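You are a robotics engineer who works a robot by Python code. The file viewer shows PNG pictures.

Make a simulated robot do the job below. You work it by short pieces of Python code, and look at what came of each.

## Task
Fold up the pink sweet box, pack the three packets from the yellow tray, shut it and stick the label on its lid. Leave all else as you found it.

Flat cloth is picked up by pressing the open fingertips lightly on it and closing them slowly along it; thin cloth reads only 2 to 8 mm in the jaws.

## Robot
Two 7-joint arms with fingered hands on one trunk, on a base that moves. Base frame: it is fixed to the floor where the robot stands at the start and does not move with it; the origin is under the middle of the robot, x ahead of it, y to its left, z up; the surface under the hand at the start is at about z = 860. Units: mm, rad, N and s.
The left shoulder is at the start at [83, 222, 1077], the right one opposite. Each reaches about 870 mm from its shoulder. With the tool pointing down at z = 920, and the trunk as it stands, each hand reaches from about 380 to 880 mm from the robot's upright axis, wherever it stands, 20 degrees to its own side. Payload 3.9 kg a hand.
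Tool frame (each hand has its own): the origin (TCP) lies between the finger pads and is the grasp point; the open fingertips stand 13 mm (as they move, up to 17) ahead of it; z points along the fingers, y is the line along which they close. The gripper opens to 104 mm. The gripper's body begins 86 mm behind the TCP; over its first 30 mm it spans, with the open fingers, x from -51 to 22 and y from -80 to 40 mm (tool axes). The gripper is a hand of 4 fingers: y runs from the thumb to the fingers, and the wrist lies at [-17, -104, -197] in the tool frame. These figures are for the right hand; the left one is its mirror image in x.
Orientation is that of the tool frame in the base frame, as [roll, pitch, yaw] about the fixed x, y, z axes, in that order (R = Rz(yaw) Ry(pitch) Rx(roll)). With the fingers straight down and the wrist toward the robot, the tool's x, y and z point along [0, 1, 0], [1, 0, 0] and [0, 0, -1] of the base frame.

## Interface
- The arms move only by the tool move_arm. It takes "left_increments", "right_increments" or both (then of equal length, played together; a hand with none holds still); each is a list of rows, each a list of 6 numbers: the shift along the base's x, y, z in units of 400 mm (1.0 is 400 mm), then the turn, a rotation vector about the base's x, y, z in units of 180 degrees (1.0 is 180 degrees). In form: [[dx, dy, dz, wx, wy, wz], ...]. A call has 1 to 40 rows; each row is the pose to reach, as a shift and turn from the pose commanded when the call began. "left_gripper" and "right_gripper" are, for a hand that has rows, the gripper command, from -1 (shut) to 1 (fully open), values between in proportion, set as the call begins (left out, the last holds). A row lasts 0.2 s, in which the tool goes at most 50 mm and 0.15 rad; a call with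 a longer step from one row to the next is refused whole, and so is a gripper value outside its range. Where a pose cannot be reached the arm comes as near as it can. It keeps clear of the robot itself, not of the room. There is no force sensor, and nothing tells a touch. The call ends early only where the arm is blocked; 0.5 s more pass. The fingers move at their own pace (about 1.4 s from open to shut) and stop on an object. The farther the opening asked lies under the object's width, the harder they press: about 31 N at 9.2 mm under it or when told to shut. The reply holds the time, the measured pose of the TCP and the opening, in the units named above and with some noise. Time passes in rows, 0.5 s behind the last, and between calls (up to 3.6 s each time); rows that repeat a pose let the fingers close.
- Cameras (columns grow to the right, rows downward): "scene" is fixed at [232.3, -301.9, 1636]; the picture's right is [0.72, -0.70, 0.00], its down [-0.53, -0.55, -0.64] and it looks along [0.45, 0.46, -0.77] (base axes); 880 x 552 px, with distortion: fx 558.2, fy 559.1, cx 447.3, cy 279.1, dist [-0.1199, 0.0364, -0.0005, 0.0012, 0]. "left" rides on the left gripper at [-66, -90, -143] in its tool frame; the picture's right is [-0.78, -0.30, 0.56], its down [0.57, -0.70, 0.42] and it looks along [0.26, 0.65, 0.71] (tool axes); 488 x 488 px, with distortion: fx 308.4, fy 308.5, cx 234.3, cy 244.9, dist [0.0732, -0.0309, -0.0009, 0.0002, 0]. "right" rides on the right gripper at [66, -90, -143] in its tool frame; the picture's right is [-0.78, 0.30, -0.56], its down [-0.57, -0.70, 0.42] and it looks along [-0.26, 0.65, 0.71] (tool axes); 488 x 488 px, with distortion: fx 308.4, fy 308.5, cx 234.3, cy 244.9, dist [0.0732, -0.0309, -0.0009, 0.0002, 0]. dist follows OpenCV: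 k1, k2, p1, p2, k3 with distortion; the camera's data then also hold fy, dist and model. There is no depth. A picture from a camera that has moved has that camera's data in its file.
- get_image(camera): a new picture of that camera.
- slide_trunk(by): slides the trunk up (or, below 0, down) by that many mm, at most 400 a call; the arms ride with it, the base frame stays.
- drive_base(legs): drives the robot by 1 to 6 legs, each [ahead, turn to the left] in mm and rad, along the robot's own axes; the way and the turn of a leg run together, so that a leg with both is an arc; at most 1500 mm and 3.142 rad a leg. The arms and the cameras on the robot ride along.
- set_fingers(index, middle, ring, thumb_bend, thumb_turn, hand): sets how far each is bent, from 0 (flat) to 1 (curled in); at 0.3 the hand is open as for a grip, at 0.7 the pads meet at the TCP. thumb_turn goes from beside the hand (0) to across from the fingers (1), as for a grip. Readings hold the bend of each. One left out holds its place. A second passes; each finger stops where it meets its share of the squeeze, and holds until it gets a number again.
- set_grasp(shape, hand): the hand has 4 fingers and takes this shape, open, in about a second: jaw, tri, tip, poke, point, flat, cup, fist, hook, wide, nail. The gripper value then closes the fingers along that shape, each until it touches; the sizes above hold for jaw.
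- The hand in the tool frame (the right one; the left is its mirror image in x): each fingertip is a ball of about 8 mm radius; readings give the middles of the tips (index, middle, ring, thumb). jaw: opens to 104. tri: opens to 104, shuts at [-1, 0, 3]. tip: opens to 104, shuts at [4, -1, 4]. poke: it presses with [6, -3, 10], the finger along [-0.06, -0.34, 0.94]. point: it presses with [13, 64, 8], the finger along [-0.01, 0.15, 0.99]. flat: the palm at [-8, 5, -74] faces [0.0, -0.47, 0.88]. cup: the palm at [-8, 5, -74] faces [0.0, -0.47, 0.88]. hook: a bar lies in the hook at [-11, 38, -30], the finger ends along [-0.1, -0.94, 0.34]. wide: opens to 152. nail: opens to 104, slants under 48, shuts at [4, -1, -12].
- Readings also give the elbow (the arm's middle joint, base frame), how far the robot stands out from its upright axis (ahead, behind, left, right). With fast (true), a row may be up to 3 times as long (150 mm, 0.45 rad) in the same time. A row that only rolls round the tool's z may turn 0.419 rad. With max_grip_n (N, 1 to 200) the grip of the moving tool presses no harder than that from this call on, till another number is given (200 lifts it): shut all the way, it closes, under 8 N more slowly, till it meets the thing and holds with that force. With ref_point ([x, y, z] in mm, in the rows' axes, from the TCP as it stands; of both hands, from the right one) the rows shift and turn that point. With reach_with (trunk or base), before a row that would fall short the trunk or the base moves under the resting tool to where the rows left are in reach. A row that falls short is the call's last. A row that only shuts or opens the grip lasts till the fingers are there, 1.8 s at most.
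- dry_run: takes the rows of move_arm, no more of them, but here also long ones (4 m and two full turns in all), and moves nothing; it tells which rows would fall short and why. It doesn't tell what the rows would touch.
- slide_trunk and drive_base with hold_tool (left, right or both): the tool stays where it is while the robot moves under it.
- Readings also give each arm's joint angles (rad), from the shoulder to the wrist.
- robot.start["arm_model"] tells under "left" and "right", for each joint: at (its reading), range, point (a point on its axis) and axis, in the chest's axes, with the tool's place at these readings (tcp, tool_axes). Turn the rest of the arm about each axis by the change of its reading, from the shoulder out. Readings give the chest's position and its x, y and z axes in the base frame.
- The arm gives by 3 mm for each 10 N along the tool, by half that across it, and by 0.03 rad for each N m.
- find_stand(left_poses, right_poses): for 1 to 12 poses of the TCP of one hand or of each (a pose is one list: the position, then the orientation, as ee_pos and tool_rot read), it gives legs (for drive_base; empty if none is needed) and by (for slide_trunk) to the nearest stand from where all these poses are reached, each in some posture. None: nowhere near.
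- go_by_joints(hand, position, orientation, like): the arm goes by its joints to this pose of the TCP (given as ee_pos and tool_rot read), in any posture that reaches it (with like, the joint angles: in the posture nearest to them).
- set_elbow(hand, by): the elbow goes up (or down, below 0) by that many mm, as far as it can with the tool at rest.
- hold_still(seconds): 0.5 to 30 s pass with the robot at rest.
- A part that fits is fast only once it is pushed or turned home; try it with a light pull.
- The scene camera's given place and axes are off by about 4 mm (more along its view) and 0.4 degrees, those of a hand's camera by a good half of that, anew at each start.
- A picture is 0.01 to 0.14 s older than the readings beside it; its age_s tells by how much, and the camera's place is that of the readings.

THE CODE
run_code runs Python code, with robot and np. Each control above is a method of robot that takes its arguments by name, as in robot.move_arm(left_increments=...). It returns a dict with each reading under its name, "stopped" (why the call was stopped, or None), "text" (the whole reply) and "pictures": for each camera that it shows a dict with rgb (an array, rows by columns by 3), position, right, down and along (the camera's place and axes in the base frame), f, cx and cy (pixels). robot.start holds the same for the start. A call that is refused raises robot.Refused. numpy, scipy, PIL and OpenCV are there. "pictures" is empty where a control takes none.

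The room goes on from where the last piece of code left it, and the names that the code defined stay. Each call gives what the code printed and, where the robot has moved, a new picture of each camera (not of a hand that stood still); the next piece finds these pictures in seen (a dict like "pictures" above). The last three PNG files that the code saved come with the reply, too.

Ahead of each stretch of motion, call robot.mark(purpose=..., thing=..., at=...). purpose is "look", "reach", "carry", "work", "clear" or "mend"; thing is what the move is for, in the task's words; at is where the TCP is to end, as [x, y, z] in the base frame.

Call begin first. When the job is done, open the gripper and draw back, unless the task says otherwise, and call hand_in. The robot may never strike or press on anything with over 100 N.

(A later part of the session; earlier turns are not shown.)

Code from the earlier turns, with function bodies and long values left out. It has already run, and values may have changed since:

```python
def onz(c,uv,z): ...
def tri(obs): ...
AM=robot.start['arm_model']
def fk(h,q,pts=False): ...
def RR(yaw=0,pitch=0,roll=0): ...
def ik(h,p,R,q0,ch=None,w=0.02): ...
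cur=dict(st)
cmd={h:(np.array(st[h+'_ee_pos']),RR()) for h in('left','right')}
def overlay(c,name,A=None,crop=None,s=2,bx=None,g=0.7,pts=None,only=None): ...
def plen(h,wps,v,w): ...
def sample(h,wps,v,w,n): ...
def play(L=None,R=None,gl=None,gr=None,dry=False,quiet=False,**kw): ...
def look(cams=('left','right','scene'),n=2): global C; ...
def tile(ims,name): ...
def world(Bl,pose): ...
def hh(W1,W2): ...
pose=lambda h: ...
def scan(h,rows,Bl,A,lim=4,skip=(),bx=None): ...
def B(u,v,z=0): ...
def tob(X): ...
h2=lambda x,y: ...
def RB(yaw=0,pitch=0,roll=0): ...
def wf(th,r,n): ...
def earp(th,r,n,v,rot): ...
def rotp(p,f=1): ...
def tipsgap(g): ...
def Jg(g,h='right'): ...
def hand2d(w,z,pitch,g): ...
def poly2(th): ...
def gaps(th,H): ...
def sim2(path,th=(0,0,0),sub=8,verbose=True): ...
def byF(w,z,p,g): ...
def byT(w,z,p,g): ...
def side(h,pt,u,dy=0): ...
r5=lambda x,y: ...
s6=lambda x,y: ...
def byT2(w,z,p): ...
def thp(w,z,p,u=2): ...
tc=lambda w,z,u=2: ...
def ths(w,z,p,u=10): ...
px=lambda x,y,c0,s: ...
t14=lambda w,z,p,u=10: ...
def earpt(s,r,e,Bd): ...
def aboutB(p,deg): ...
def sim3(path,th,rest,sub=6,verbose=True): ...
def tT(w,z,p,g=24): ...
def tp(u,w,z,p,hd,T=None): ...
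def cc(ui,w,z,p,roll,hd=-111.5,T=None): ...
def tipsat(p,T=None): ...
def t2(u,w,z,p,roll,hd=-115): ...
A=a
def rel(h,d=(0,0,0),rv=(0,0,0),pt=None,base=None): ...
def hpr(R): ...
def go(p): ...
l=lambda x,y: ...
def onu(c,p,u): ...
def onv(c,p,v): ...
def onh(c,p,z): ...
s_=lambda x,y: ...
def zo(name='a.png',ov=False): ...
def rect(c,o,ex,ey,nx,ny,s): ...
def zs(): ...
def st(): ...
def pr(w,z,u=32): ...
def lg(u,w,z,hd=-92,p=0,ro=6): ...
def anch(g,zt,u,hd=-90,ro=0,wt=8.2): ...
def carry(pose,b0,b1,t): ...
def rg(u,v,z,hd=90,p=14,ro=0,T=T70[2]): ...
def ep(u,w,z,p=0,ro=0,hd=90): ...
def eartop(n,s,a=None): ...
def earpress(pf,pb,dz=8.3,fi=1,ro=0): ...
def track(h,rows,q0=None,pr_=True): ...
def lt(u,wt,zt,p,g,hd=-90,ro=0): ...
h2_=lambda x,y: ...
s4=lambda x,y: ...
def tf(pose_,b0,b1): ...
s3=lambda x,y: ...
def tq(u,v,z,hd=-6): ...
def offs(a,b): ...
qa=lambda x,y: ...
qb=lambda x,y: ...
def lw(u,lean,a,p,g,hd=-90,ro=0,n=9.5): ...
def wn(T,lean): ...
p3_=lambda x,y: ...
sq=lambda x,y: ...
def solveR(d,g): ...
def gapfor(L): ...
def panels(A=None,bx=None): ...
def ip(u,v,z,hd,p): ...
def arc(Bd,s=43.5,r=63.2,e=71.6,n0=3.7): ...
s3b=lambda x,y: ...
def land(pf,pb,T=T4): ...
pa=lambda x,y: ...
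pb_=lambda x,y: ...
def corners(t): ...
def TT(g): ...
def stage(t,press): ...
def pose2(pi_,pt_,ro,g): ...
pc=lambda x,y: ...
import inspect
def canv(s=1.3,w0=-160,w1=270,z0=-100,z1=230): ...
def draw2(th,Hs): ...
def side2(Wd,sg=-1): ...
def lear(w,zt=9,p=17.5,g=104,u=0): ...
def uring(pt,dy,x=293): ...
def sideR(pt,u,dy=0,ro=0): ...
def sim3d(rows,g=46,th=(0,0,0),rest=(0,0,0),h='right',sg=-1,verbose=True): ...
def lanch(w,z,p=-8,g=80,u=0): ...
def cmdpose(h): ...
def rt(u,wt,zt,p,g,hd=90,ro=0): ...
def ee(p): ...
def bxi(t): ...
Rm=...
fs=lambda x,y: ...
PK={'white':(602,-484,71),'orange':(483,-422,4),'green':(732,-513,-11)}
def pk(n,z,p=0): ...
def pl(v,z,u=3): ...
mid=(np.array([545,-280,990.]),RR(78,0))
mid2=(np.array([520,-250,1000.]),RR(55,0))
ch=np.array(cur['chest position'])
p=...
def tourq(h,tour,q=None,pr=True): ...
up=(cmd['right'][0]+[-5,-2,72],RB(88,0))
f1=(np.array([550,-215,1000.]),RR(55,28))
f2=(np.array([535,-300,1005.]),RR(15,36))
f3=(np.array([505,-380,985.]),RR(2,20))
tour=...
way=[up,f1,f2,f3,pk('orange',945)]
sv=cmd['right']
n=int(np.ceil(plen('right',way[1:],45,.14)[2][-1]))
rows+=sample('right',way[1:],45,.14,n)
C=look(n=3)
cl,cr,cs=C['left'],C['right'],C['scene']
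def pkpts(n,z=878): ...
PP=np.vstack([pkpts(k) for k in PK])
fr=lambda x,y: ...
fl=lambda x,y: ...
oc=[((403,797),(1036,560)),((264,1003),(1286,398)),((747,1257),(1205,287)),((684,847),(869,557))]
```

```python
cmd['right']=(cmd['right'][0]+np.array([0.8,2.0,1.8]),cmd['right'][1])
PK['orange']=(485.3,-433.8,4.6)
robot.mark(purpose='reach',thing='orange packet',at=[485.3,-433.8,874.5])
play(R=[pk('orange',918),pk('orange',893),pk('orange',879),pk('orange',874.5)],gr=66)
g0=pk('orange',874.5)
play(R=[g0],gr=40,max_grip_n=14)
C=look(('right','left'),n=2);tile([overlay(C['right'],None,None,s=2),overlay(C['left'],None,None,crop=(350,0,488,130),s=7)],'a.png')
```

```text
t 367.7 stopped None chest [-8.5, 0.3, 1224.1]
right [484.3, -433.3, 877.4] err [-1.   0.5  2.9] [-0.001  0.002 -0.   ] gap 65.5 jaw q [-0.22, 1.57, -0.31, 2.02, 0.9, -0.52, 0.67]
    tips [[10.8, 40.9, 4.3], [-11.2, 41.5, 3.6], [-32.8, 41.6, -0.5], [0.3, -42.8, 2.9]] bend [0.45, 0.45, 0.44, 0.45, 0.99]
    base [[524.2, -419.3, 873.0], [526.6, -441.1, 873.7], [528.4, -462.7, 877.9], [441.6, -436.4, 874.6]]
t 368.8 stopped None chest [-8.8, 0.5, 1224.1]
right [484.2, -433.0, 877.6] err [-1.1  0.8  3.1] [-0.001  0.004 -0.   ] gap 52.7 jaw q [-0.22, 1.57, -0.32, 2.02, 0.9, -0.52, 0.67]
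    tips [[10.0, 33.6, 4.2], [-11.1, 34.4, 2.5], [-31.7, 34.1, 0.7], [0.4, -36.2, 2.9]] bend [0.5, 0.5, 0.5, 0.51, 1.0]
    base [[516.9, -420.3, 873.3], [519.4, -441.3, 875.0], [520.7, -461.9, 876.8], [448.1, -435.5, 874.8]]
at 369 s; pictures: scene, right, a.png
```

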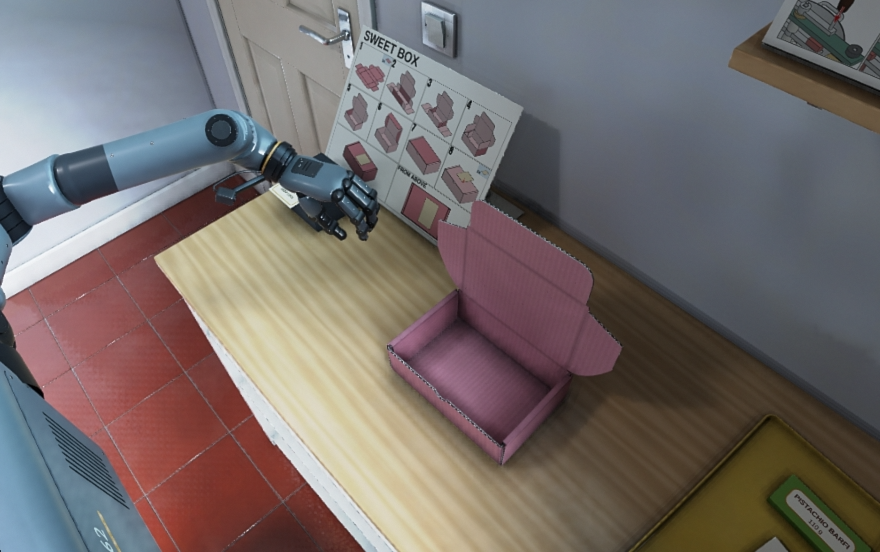

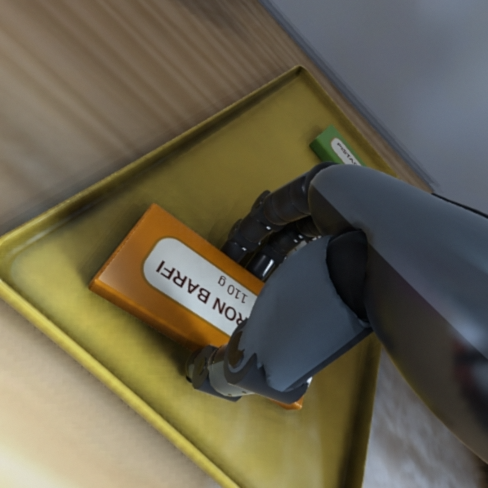

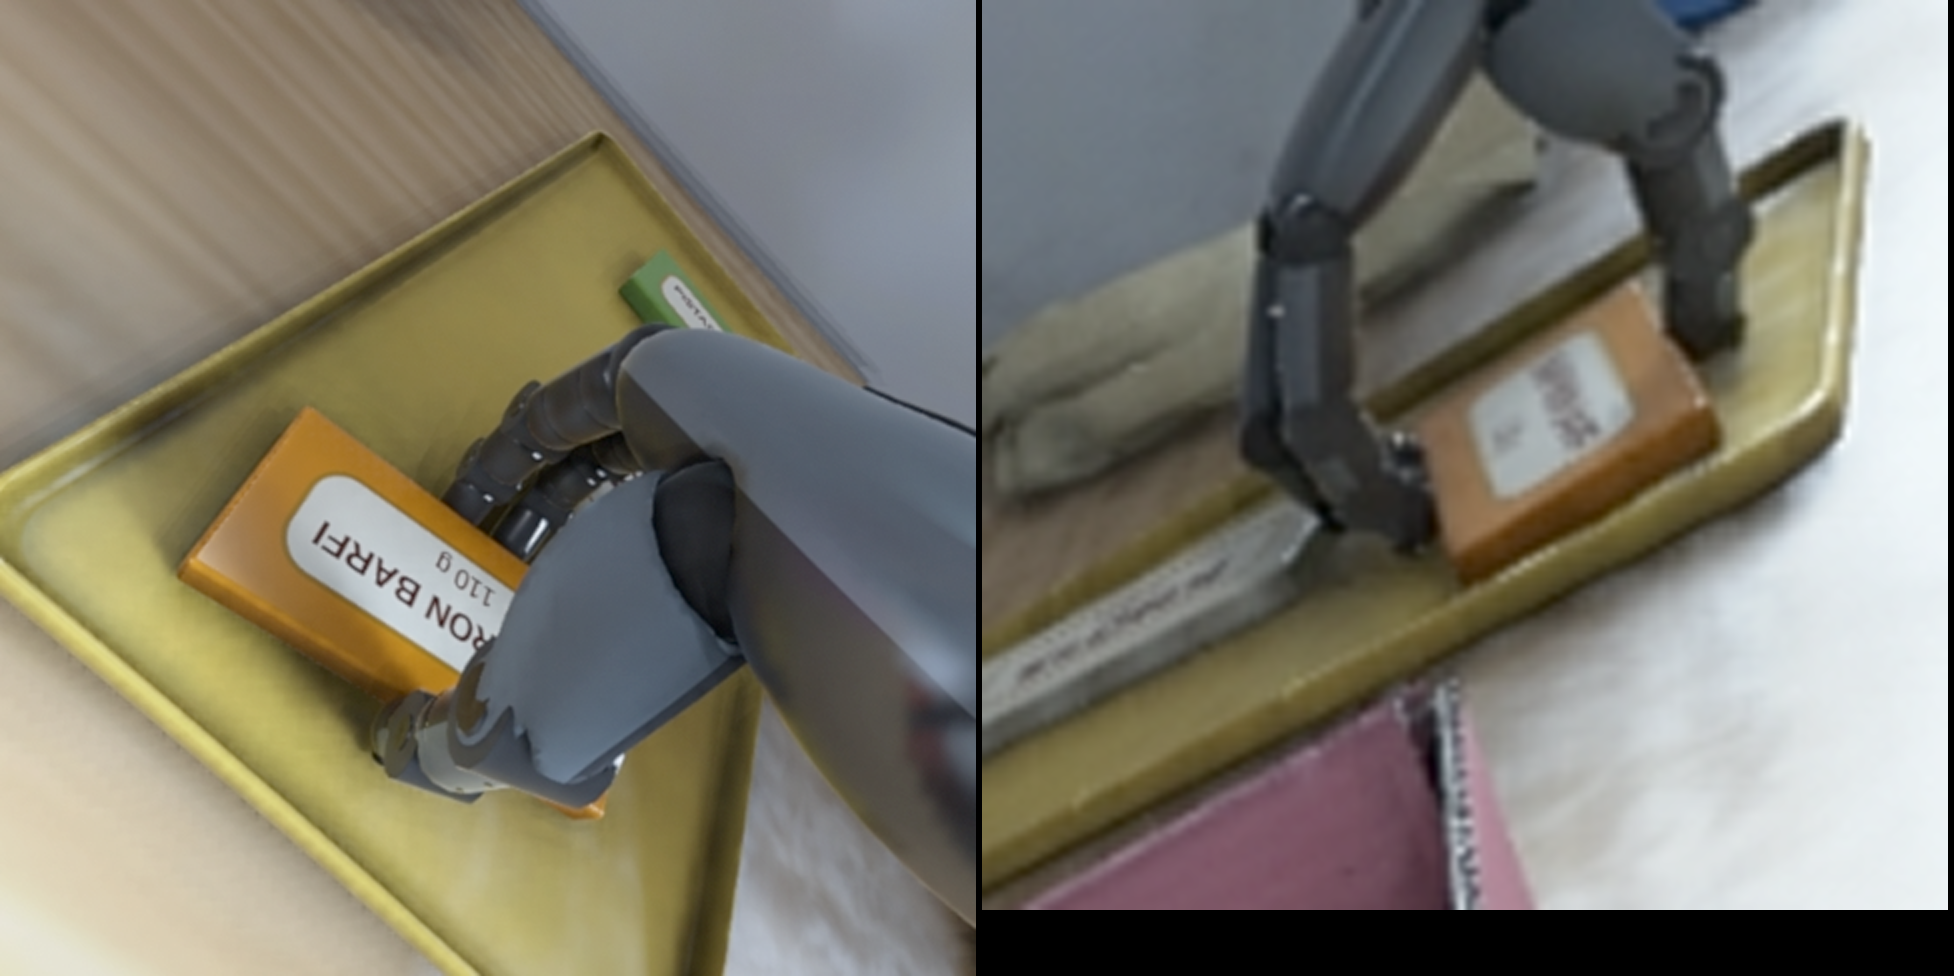

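```python
def withpk(g=55,cx=0):
    S,N=Jg(g);Q=[[cx+x,y,6.5,7.5] for x in np.linspace(-58,58,9) for y in(-21,0,21)];return np.vstack([S,Q]),np.r_[N,['packet']*len(Q)]
def pl(v,z,u=2.5): return (B(u,v,z),RB(90,0))
mid2=(np.array([510,-270,972.]),RR(42,0));mid3=(B(-15,-70,112),RB(82,0))
up=pk('orange',905);way=[pk('orange',940),mid2,mid3,pl(38,98,0)]
rows=[pk('orange',884),up];sv=cmd['right'];cmd['right']=up;n=int(np.ceil(plen('right',way,42,.135)[2][-1]));rows+=sample('right',way,42,.135,n);cmd['right']=sv
print(len(rows));scan('right',sample('right',rows,10,.05,60),withpk(),A,lim=8)
print(hh(world(withpk(),rows[-1]),world(Jg(30,'left'),cmd['left'])))
if play(R=rows,dry=True):
    robot.mark(purpose='carry',thing='orange packet',at=[float(x) for x in pl(38,13)[0]])
    play(R=rows)
    C=look(n=2);tile([overlay(C['right'],None,A,s=2),overlay(C['left'],None,A,crop=(200,0,488,300),s=3.25)],'a.png');overlay(C['scene'],'b.png',A,crop=(370,200,680,480),s=4)
```

```text
16
right 0 {'tray': 869}
right 1 {'tray': 878}
('middle1', 'index2', 137.1)
every row is in reach
t 372.9 stopped None chest [-9.0, -1.2, 1221.8]
right [561.7, 8.6, 958.3] err [-2.  -5.  -2.1] [-0.002 -0.004 -0.003] gap 51.9 jaw q [0.98, 0.63, -0.84, 1.62, 1.51, -1.24, -0.62]
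    tips [[10.0, 33.6, 4.2], [-11.1, 34.4, 2.5], [-33.0, 34.2, 0.1], [0.3, -34.7, 2.4]] bend [0.5, 0.5, 0.5, 0.5, 1.0]
    base [[551.3, 42.1, 954.0], [572.3, 43.1, 955.8], [594.2, 43.2, 958.3], [561.9, -26.1, 956.0]]
at 373 s; pictures: scene, right, a.png, b.png
```

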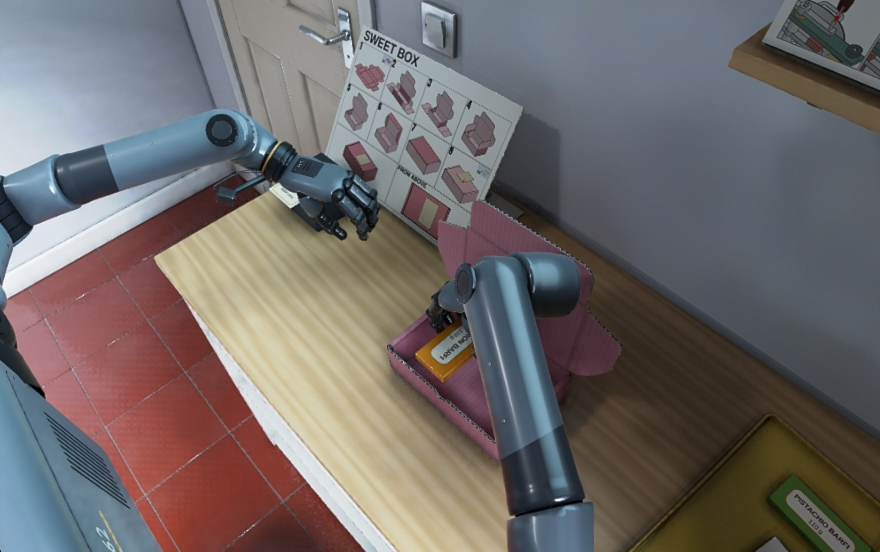

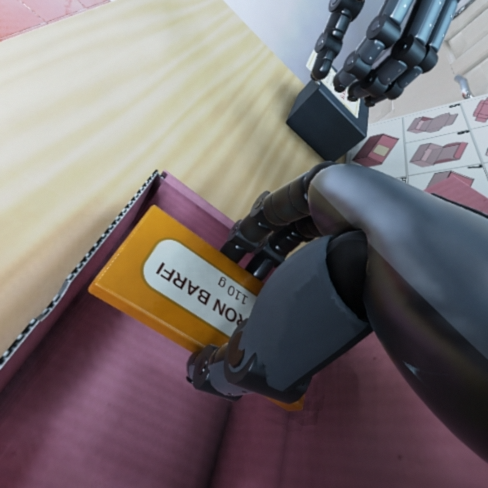

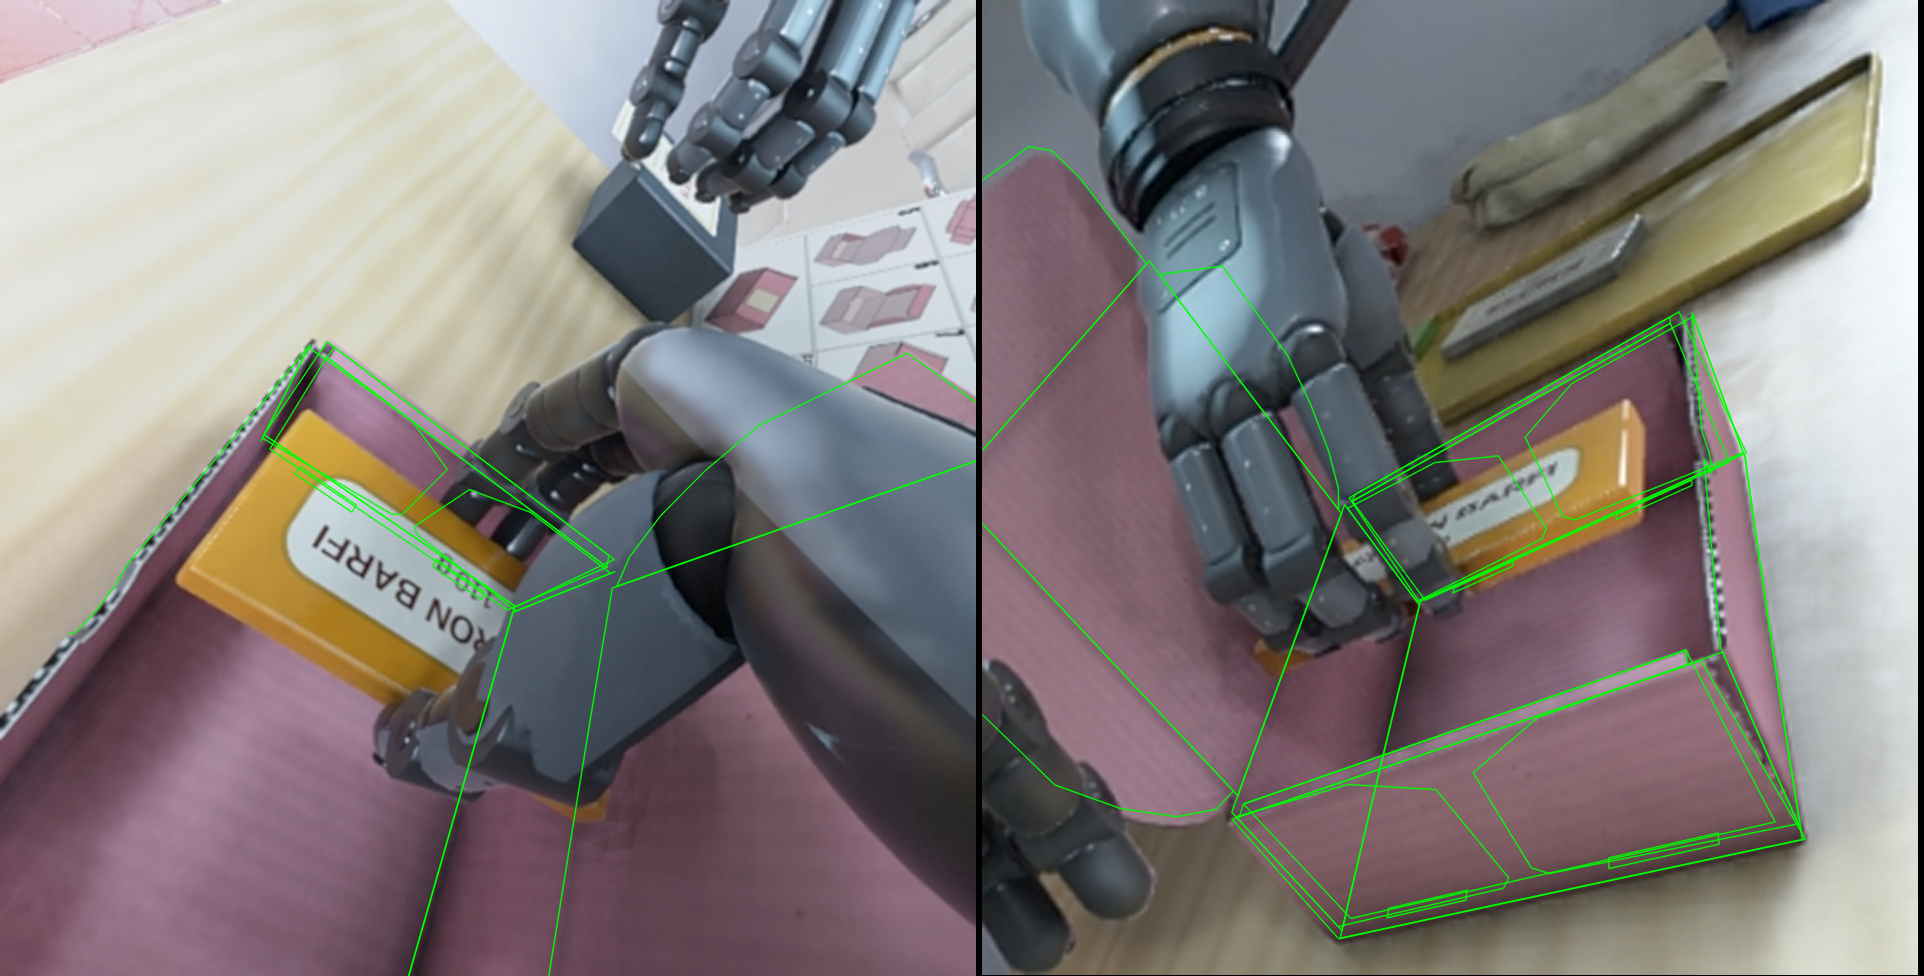

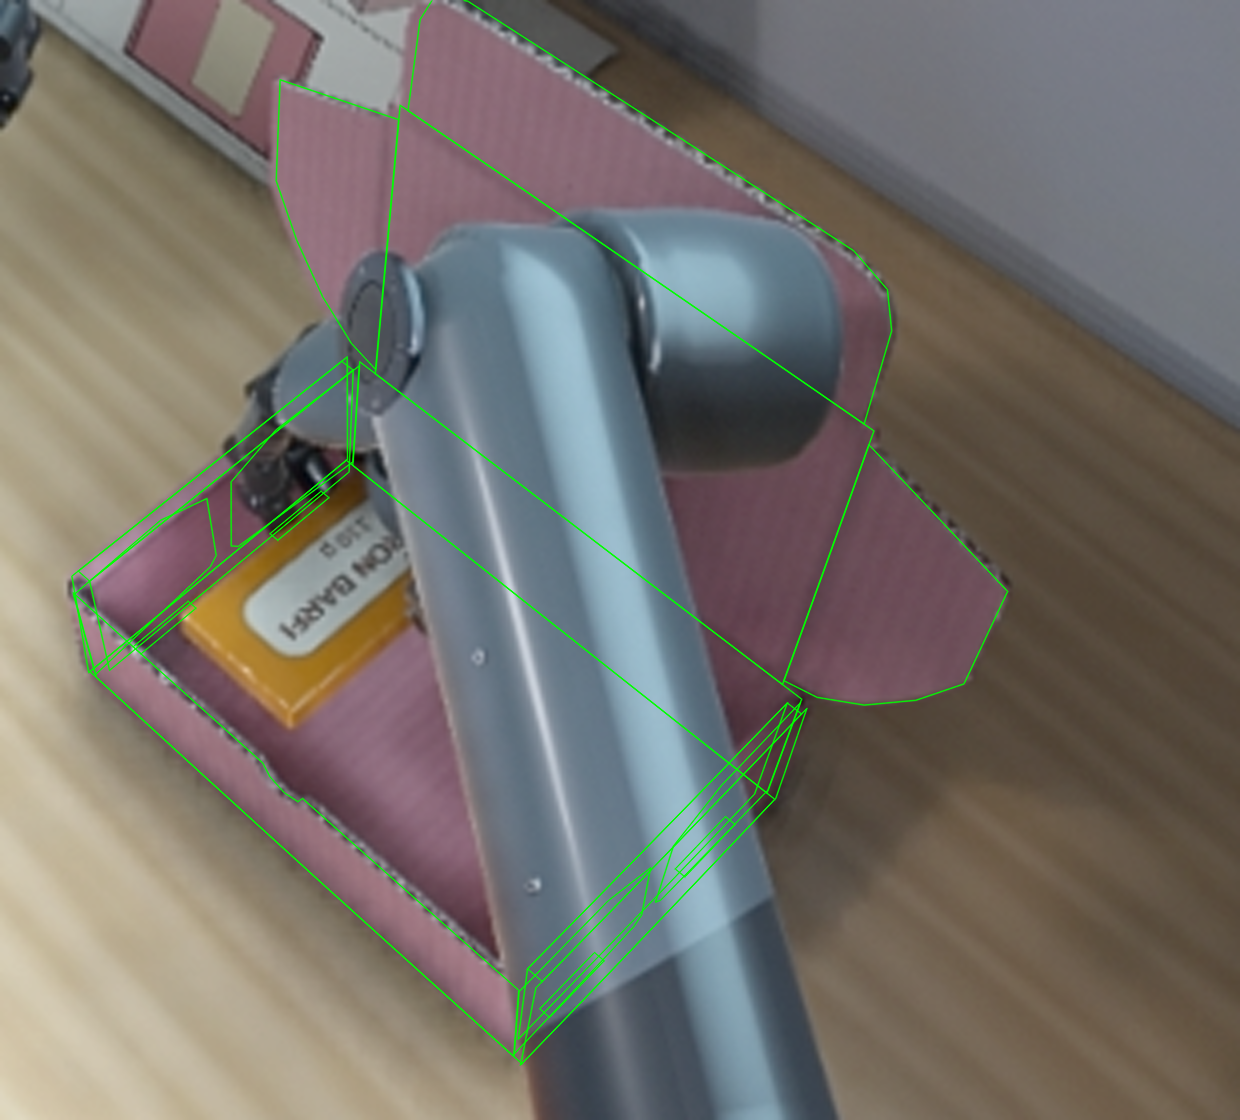

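```python
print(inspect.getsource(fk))
print({k:(np.round(v,2).tolist() if k!='range' else '') for k,v in AM['right'].items()})
p,Rm,rs,t=cmdpose('right');print(p.round(1),cmd['right'][0].round(1),np.round(hpr(Rm),1))
cl,cr,cs=C['left'],C['right'],C['scene']
fr=lambda x,y:px(x,y,(0,0),2);fl=lambda x,y:px(x-982,y,(200,0),3.25);fs=lambda x,y:px(x,y,(370,200),4)
for obs in ([(cr,fr(308,408)),(cl,fl(1622,488)),(cs,fs(188,612))],[(cr,fr(190,566)),(cl,fl(1626,402)),(cs,fs(290,706))],[(cr,fr(178,578)),(cl,fl(1643,425)),(cs,fs(292,728))]):
    X,e=tri(obs);print(tob(X).round(1),e,((X-pose('right')[0])@pose('right')[1]).round(1))
overlay(cs,'a.png',None,crop=(420,220,640,420),s=7)
```

```text
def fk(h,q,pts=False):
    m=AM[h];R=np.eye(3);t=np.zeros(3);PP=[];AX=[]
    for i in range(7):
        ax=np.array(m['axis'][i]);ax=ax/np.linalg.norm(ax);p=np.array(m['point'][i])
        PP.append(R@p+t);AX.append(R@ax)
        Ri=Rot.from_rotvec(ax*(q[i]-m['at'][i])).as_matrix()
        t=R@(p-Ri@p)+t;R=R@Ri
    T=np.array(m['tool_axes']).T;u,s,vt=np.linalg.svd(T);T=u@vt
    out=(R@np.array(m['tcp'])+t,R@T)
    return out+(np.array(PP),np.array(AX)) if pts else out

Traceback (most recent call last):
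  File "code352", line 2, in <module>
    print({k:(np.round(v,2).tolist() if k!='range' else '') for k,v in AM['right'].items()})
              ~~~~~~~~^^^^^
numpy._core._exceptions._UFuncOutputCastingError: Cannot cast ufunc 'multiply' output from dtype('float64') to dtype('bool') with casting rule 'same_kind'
at 373 s; pictures: none, as the robot has not moved
```

```python
p,Rm,rs,t=cmdpose('right');print(p.round(1),cmd['right'][0].round(1),np.round(hpr(Rm),1))
cl,cr,cs=C['left'],C['right'],C['scene']
fr=lambda x,y:px(x,y,(0,0),2);fl=lambda x,y:px(x-982,y,(200,0),3.25);fs=lambda x,y:px(x,y,(370,200),4)
for obs in ([(cr,fr(308,408)),(cl,fl(1622,488)),(cs,fs(188,612))],[(cr,fr(190,566)),(cl,fl(1626,402)),(cs,fs(290,706))],[(cr,fr(178,578)),(cl,fl(1643,425)),(cs,fs(292,728))]):
    X,e=tri(obs);print(tob(X).round(1),e,((X-pose('right')[0])@pose('right')[1]).round(1))
def joints(h,q=None):
    q=cur[h+'_joint angles'] if q is None else q;a_,b_,P_,X_=fk(h,q,True);M=np.array(cur['chest axes']).T;c_=np.array(cur['chest position'])
    P_=P_@M.T+c_;X_=X_@M.T
    if h=='left':pass
    return a_@M.T+c_,P_,X_
tc,P_,X_=joints('right');print(tc.round(0));print(P_.round(0));print(X_.round(2))
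ax=np.vstack([P_[5]+np.outer(np.arange(-100,101,20),X_[5]),P_[6]+np.outer(np.arange(-100,101,20),X_[6])])
overlay(cs,'a.png',None,crop=(420,220,640,420),s=7,pts=ax)
```

```text
[563.4  11.2 958.7] [563.7  13.6 960.4] [90.4  0.5 -0. ]
[[-65.7  61.8  95.8]] [1.3, 0.8, 1.3] [63.7 28.6 -0.2]
[[-66.4   7.   95.3]] [0.8, 0.4, 0.7] [ 64.2 -26.2   0.4]
[[-67.3   5.9  85. ]] [1.2, 0.5, 0.9] [ 65.2 -27.2  10.7]
[561.   8. 957.]
[[  61. -155. 1222.]
 [  78. -222. 1230.]
 [ 145. -262. 1195.]
 [ 321. -333. 1117.]
 [ 404. -257. 1128.]
 [ 579.  -96. 1154.]
 [ 579.  -63. 1110.]]
[[-0.   -0.96  0.29]
 [-0.56 -0.24 -0.79]
 [ 0.78 -0.47 -0.41]
 [ 0.24 -0.38  0.89]
 [ 0.54  0.82  0.2 ]
 [ 0.82 -0.45 -0.35]
 [-0.01  0.6  -0.8 ]]
at 373 s; pictures: scene, a.png
```

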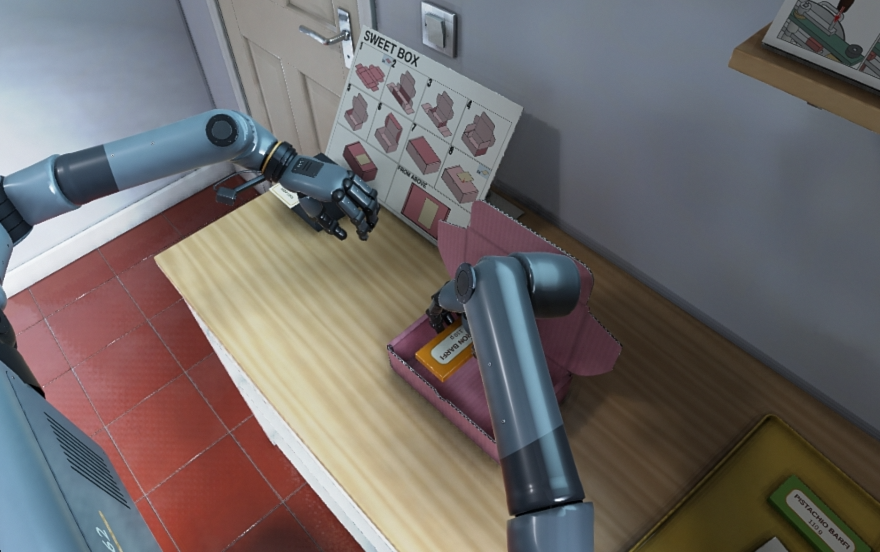

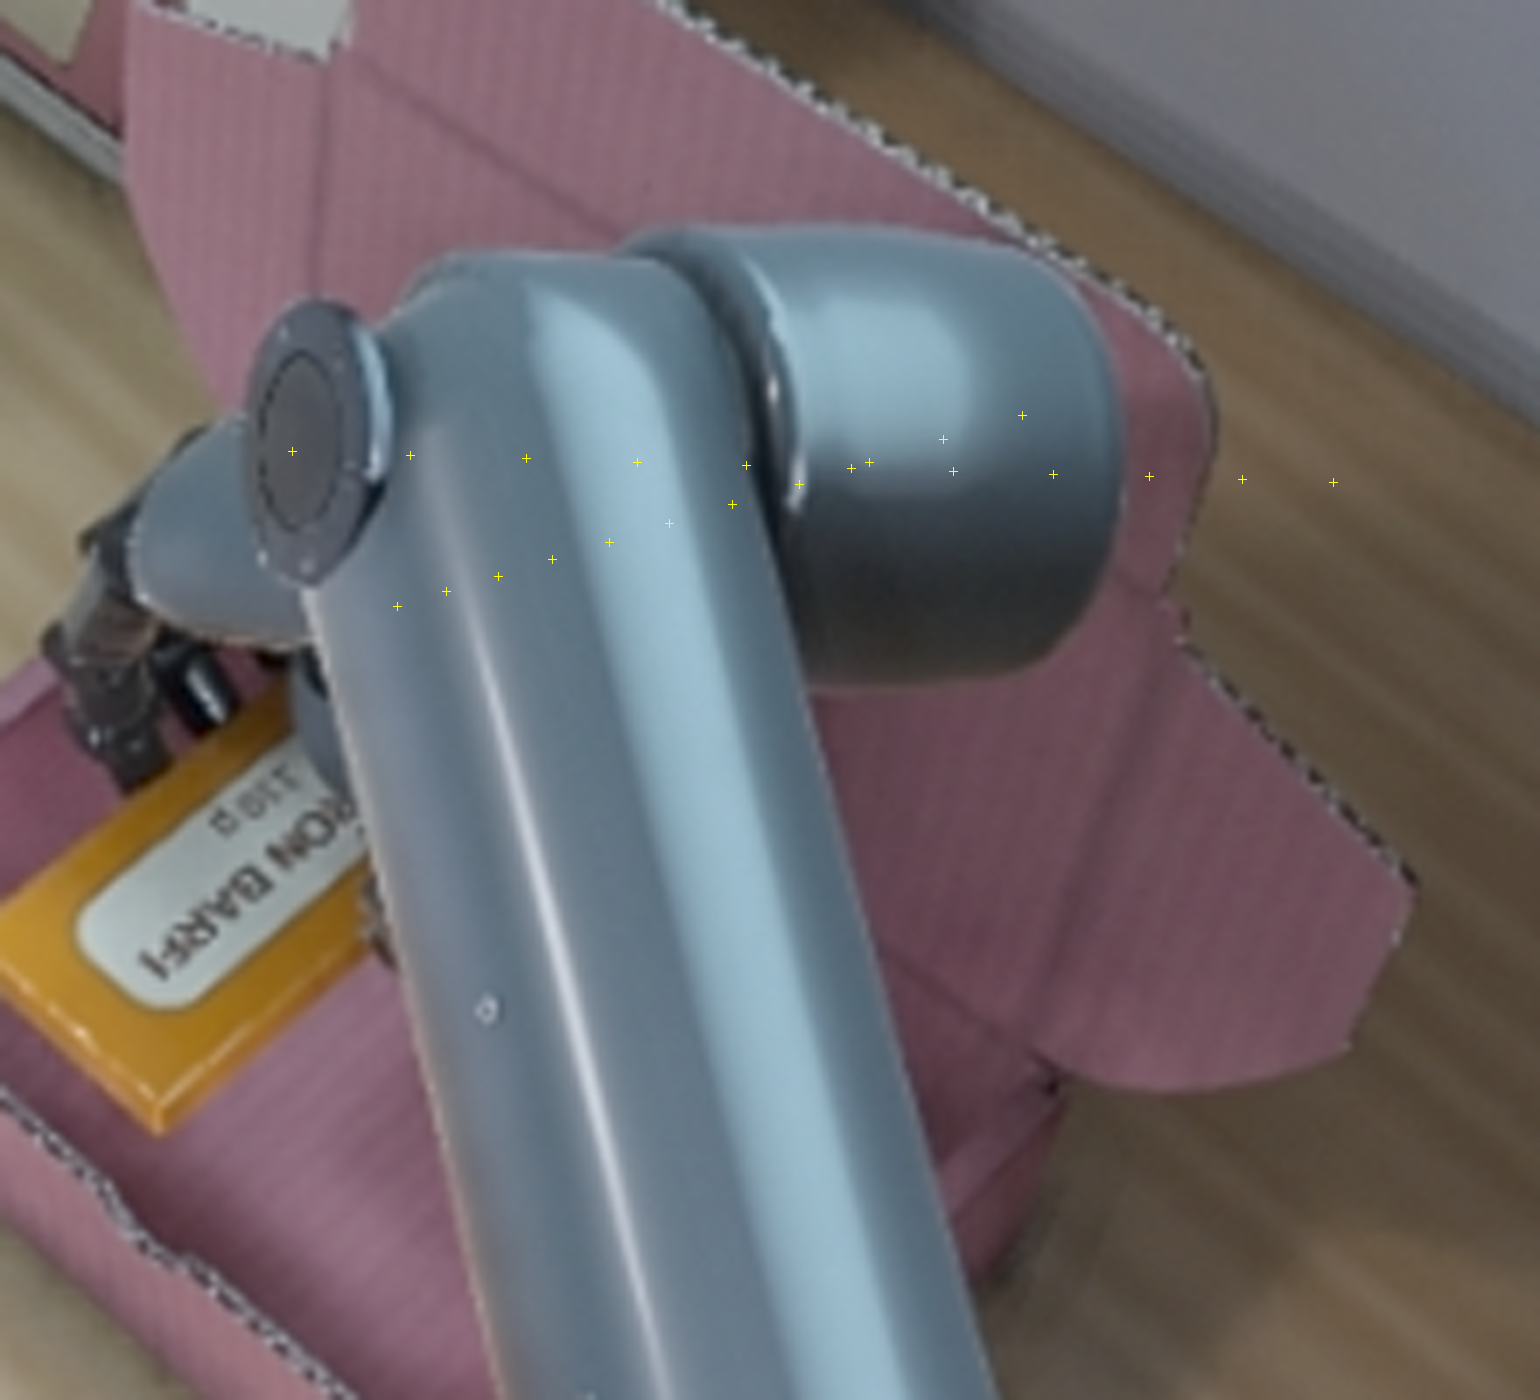

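```python
cmd['right']=(cmd['right'][0]-np.array([0.5,2.2,1.8]),cmd['right'][1])
rows=[pl(39,70,2),pl(40,42,3),pl(40,22,3.5),pl(40,12.5,3.5)]
scan('right',rows,withpk(),A,lim=4,skip=('base',))
play(R=rows);st()
robot.mark(purpose='clear',thing='orange packet',at=[float(x) for x in pl(30,100)[0]])
play(R=[rows[-1]],gr=64,quiet=True)
PK['white']=(602,-486,71)
mid=(np.array([548,-275,985.]),RR(78,0))
way=[pl(10,112,-4),mid,pk('white',945)]
up=pl(38,85,0);rows=[pl(39.5,22,3),pl(39,52,2),up];sv=cmd['right'];cmd['right']=up;n=int(np.ceil(plen('right',way,45,.135)[2][-1]));rows+=sample('right',way,45,.135,n);cmd['right']=sv
print(len(rows));scan('right',sample('right',rows,10,.05,60),Jg(64),A,lim=6,skip=('base',))
if play(R=rows,dry=True):
    robot.mark(purpose='reach',thing='white packet',at=[602.,-486.,876.])
    play(R=rows)
    C=look(n=2);PP=np.vstack([pkpts(k) for k in ('white','green')])
    overlay(C['right'],'a.png',None,s=3,pts=PP);overlay(C['scene'],'b.png',A,crop=(370,200,680,480),s=4);overlay(C['left'],'c.png',None,crop=(270,0,488,170),s=7,pts=PP)
```

```text
right 3 {'B': ('packet', 3.9), 'table': ('indexT', 0.9)}
t 374.1 stopped None chest [-8.9, -1.1, 1222.7]
right [566.5, 15.2, 876.1] err [-0.7 -0.5  1.2] [-0.002 -0.004 -0.004] gap 51.9 jaw q [0.9, 0.54, -0.91, 1.48, 1.44, -1.14, -0.74]
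    tips [[10.0, 33.6, 4.2], [-11.1, 34.4, 2.5], [-33.0, 34.2, 0.1], [0.3, -34.7, 2.4]] bend [0.5, 0.5, 0.5, 0.5, 1.0]
    base [[556.1, 48.7, 871.8], [577.2, 49.7, 873.6], [599.1, 49.8, 876.1], [566.6, -19.5, 873.8]]
L [[-1.2, 130.4, 154.4], [16.1, 139.9, 153.8], [33.2, 150.4, 157.8], [-14.5, 171.8, 135.6]] 
R [[-7.1, -42.2, 9.4], [14.0, -41.5, 11.2], [35.9, -41.8, 13.7], [2.4, -110.6, 11.4]]
15
right 0 {'L3': ('middle1', 4.3)}
right 1 {'L2': ('middle1', 4.6), 'L3': ('middle1', 4.6)}
right 2 {'L2': ('middle1', 6.0), 'L3': ('middle1', 6.0)}
every row is in reach
t 379.8 stopped None chest [-8.9, 0.6, 1220.1]
right [600.7, -488.9, 944.5] err [-1.3 -2.9 -0.5] [-0.003  0.001  0.   ] gap 65.3 jaw q [0.91, 1.03, -0.5, 0.73, 1.76, -1.58, -1.48]
    tips [[10.0, 39.9, 3.8], [-11.9, 40.1, 3.5], [-32.4, 39.6, -0.1], [-0.1, -41.0, 2.2]] bend [0.45, 0.46, 0.45, 0.44, 0.99]
    base [[604.2, -447.9, 940.6], [625.0, -454.9, 940.9], [644.2, -462.0, 944.5], [587.4, -527.7, 942.4]]
at 380 s; pictures: scene, right, a.png, b.png, c.png
```

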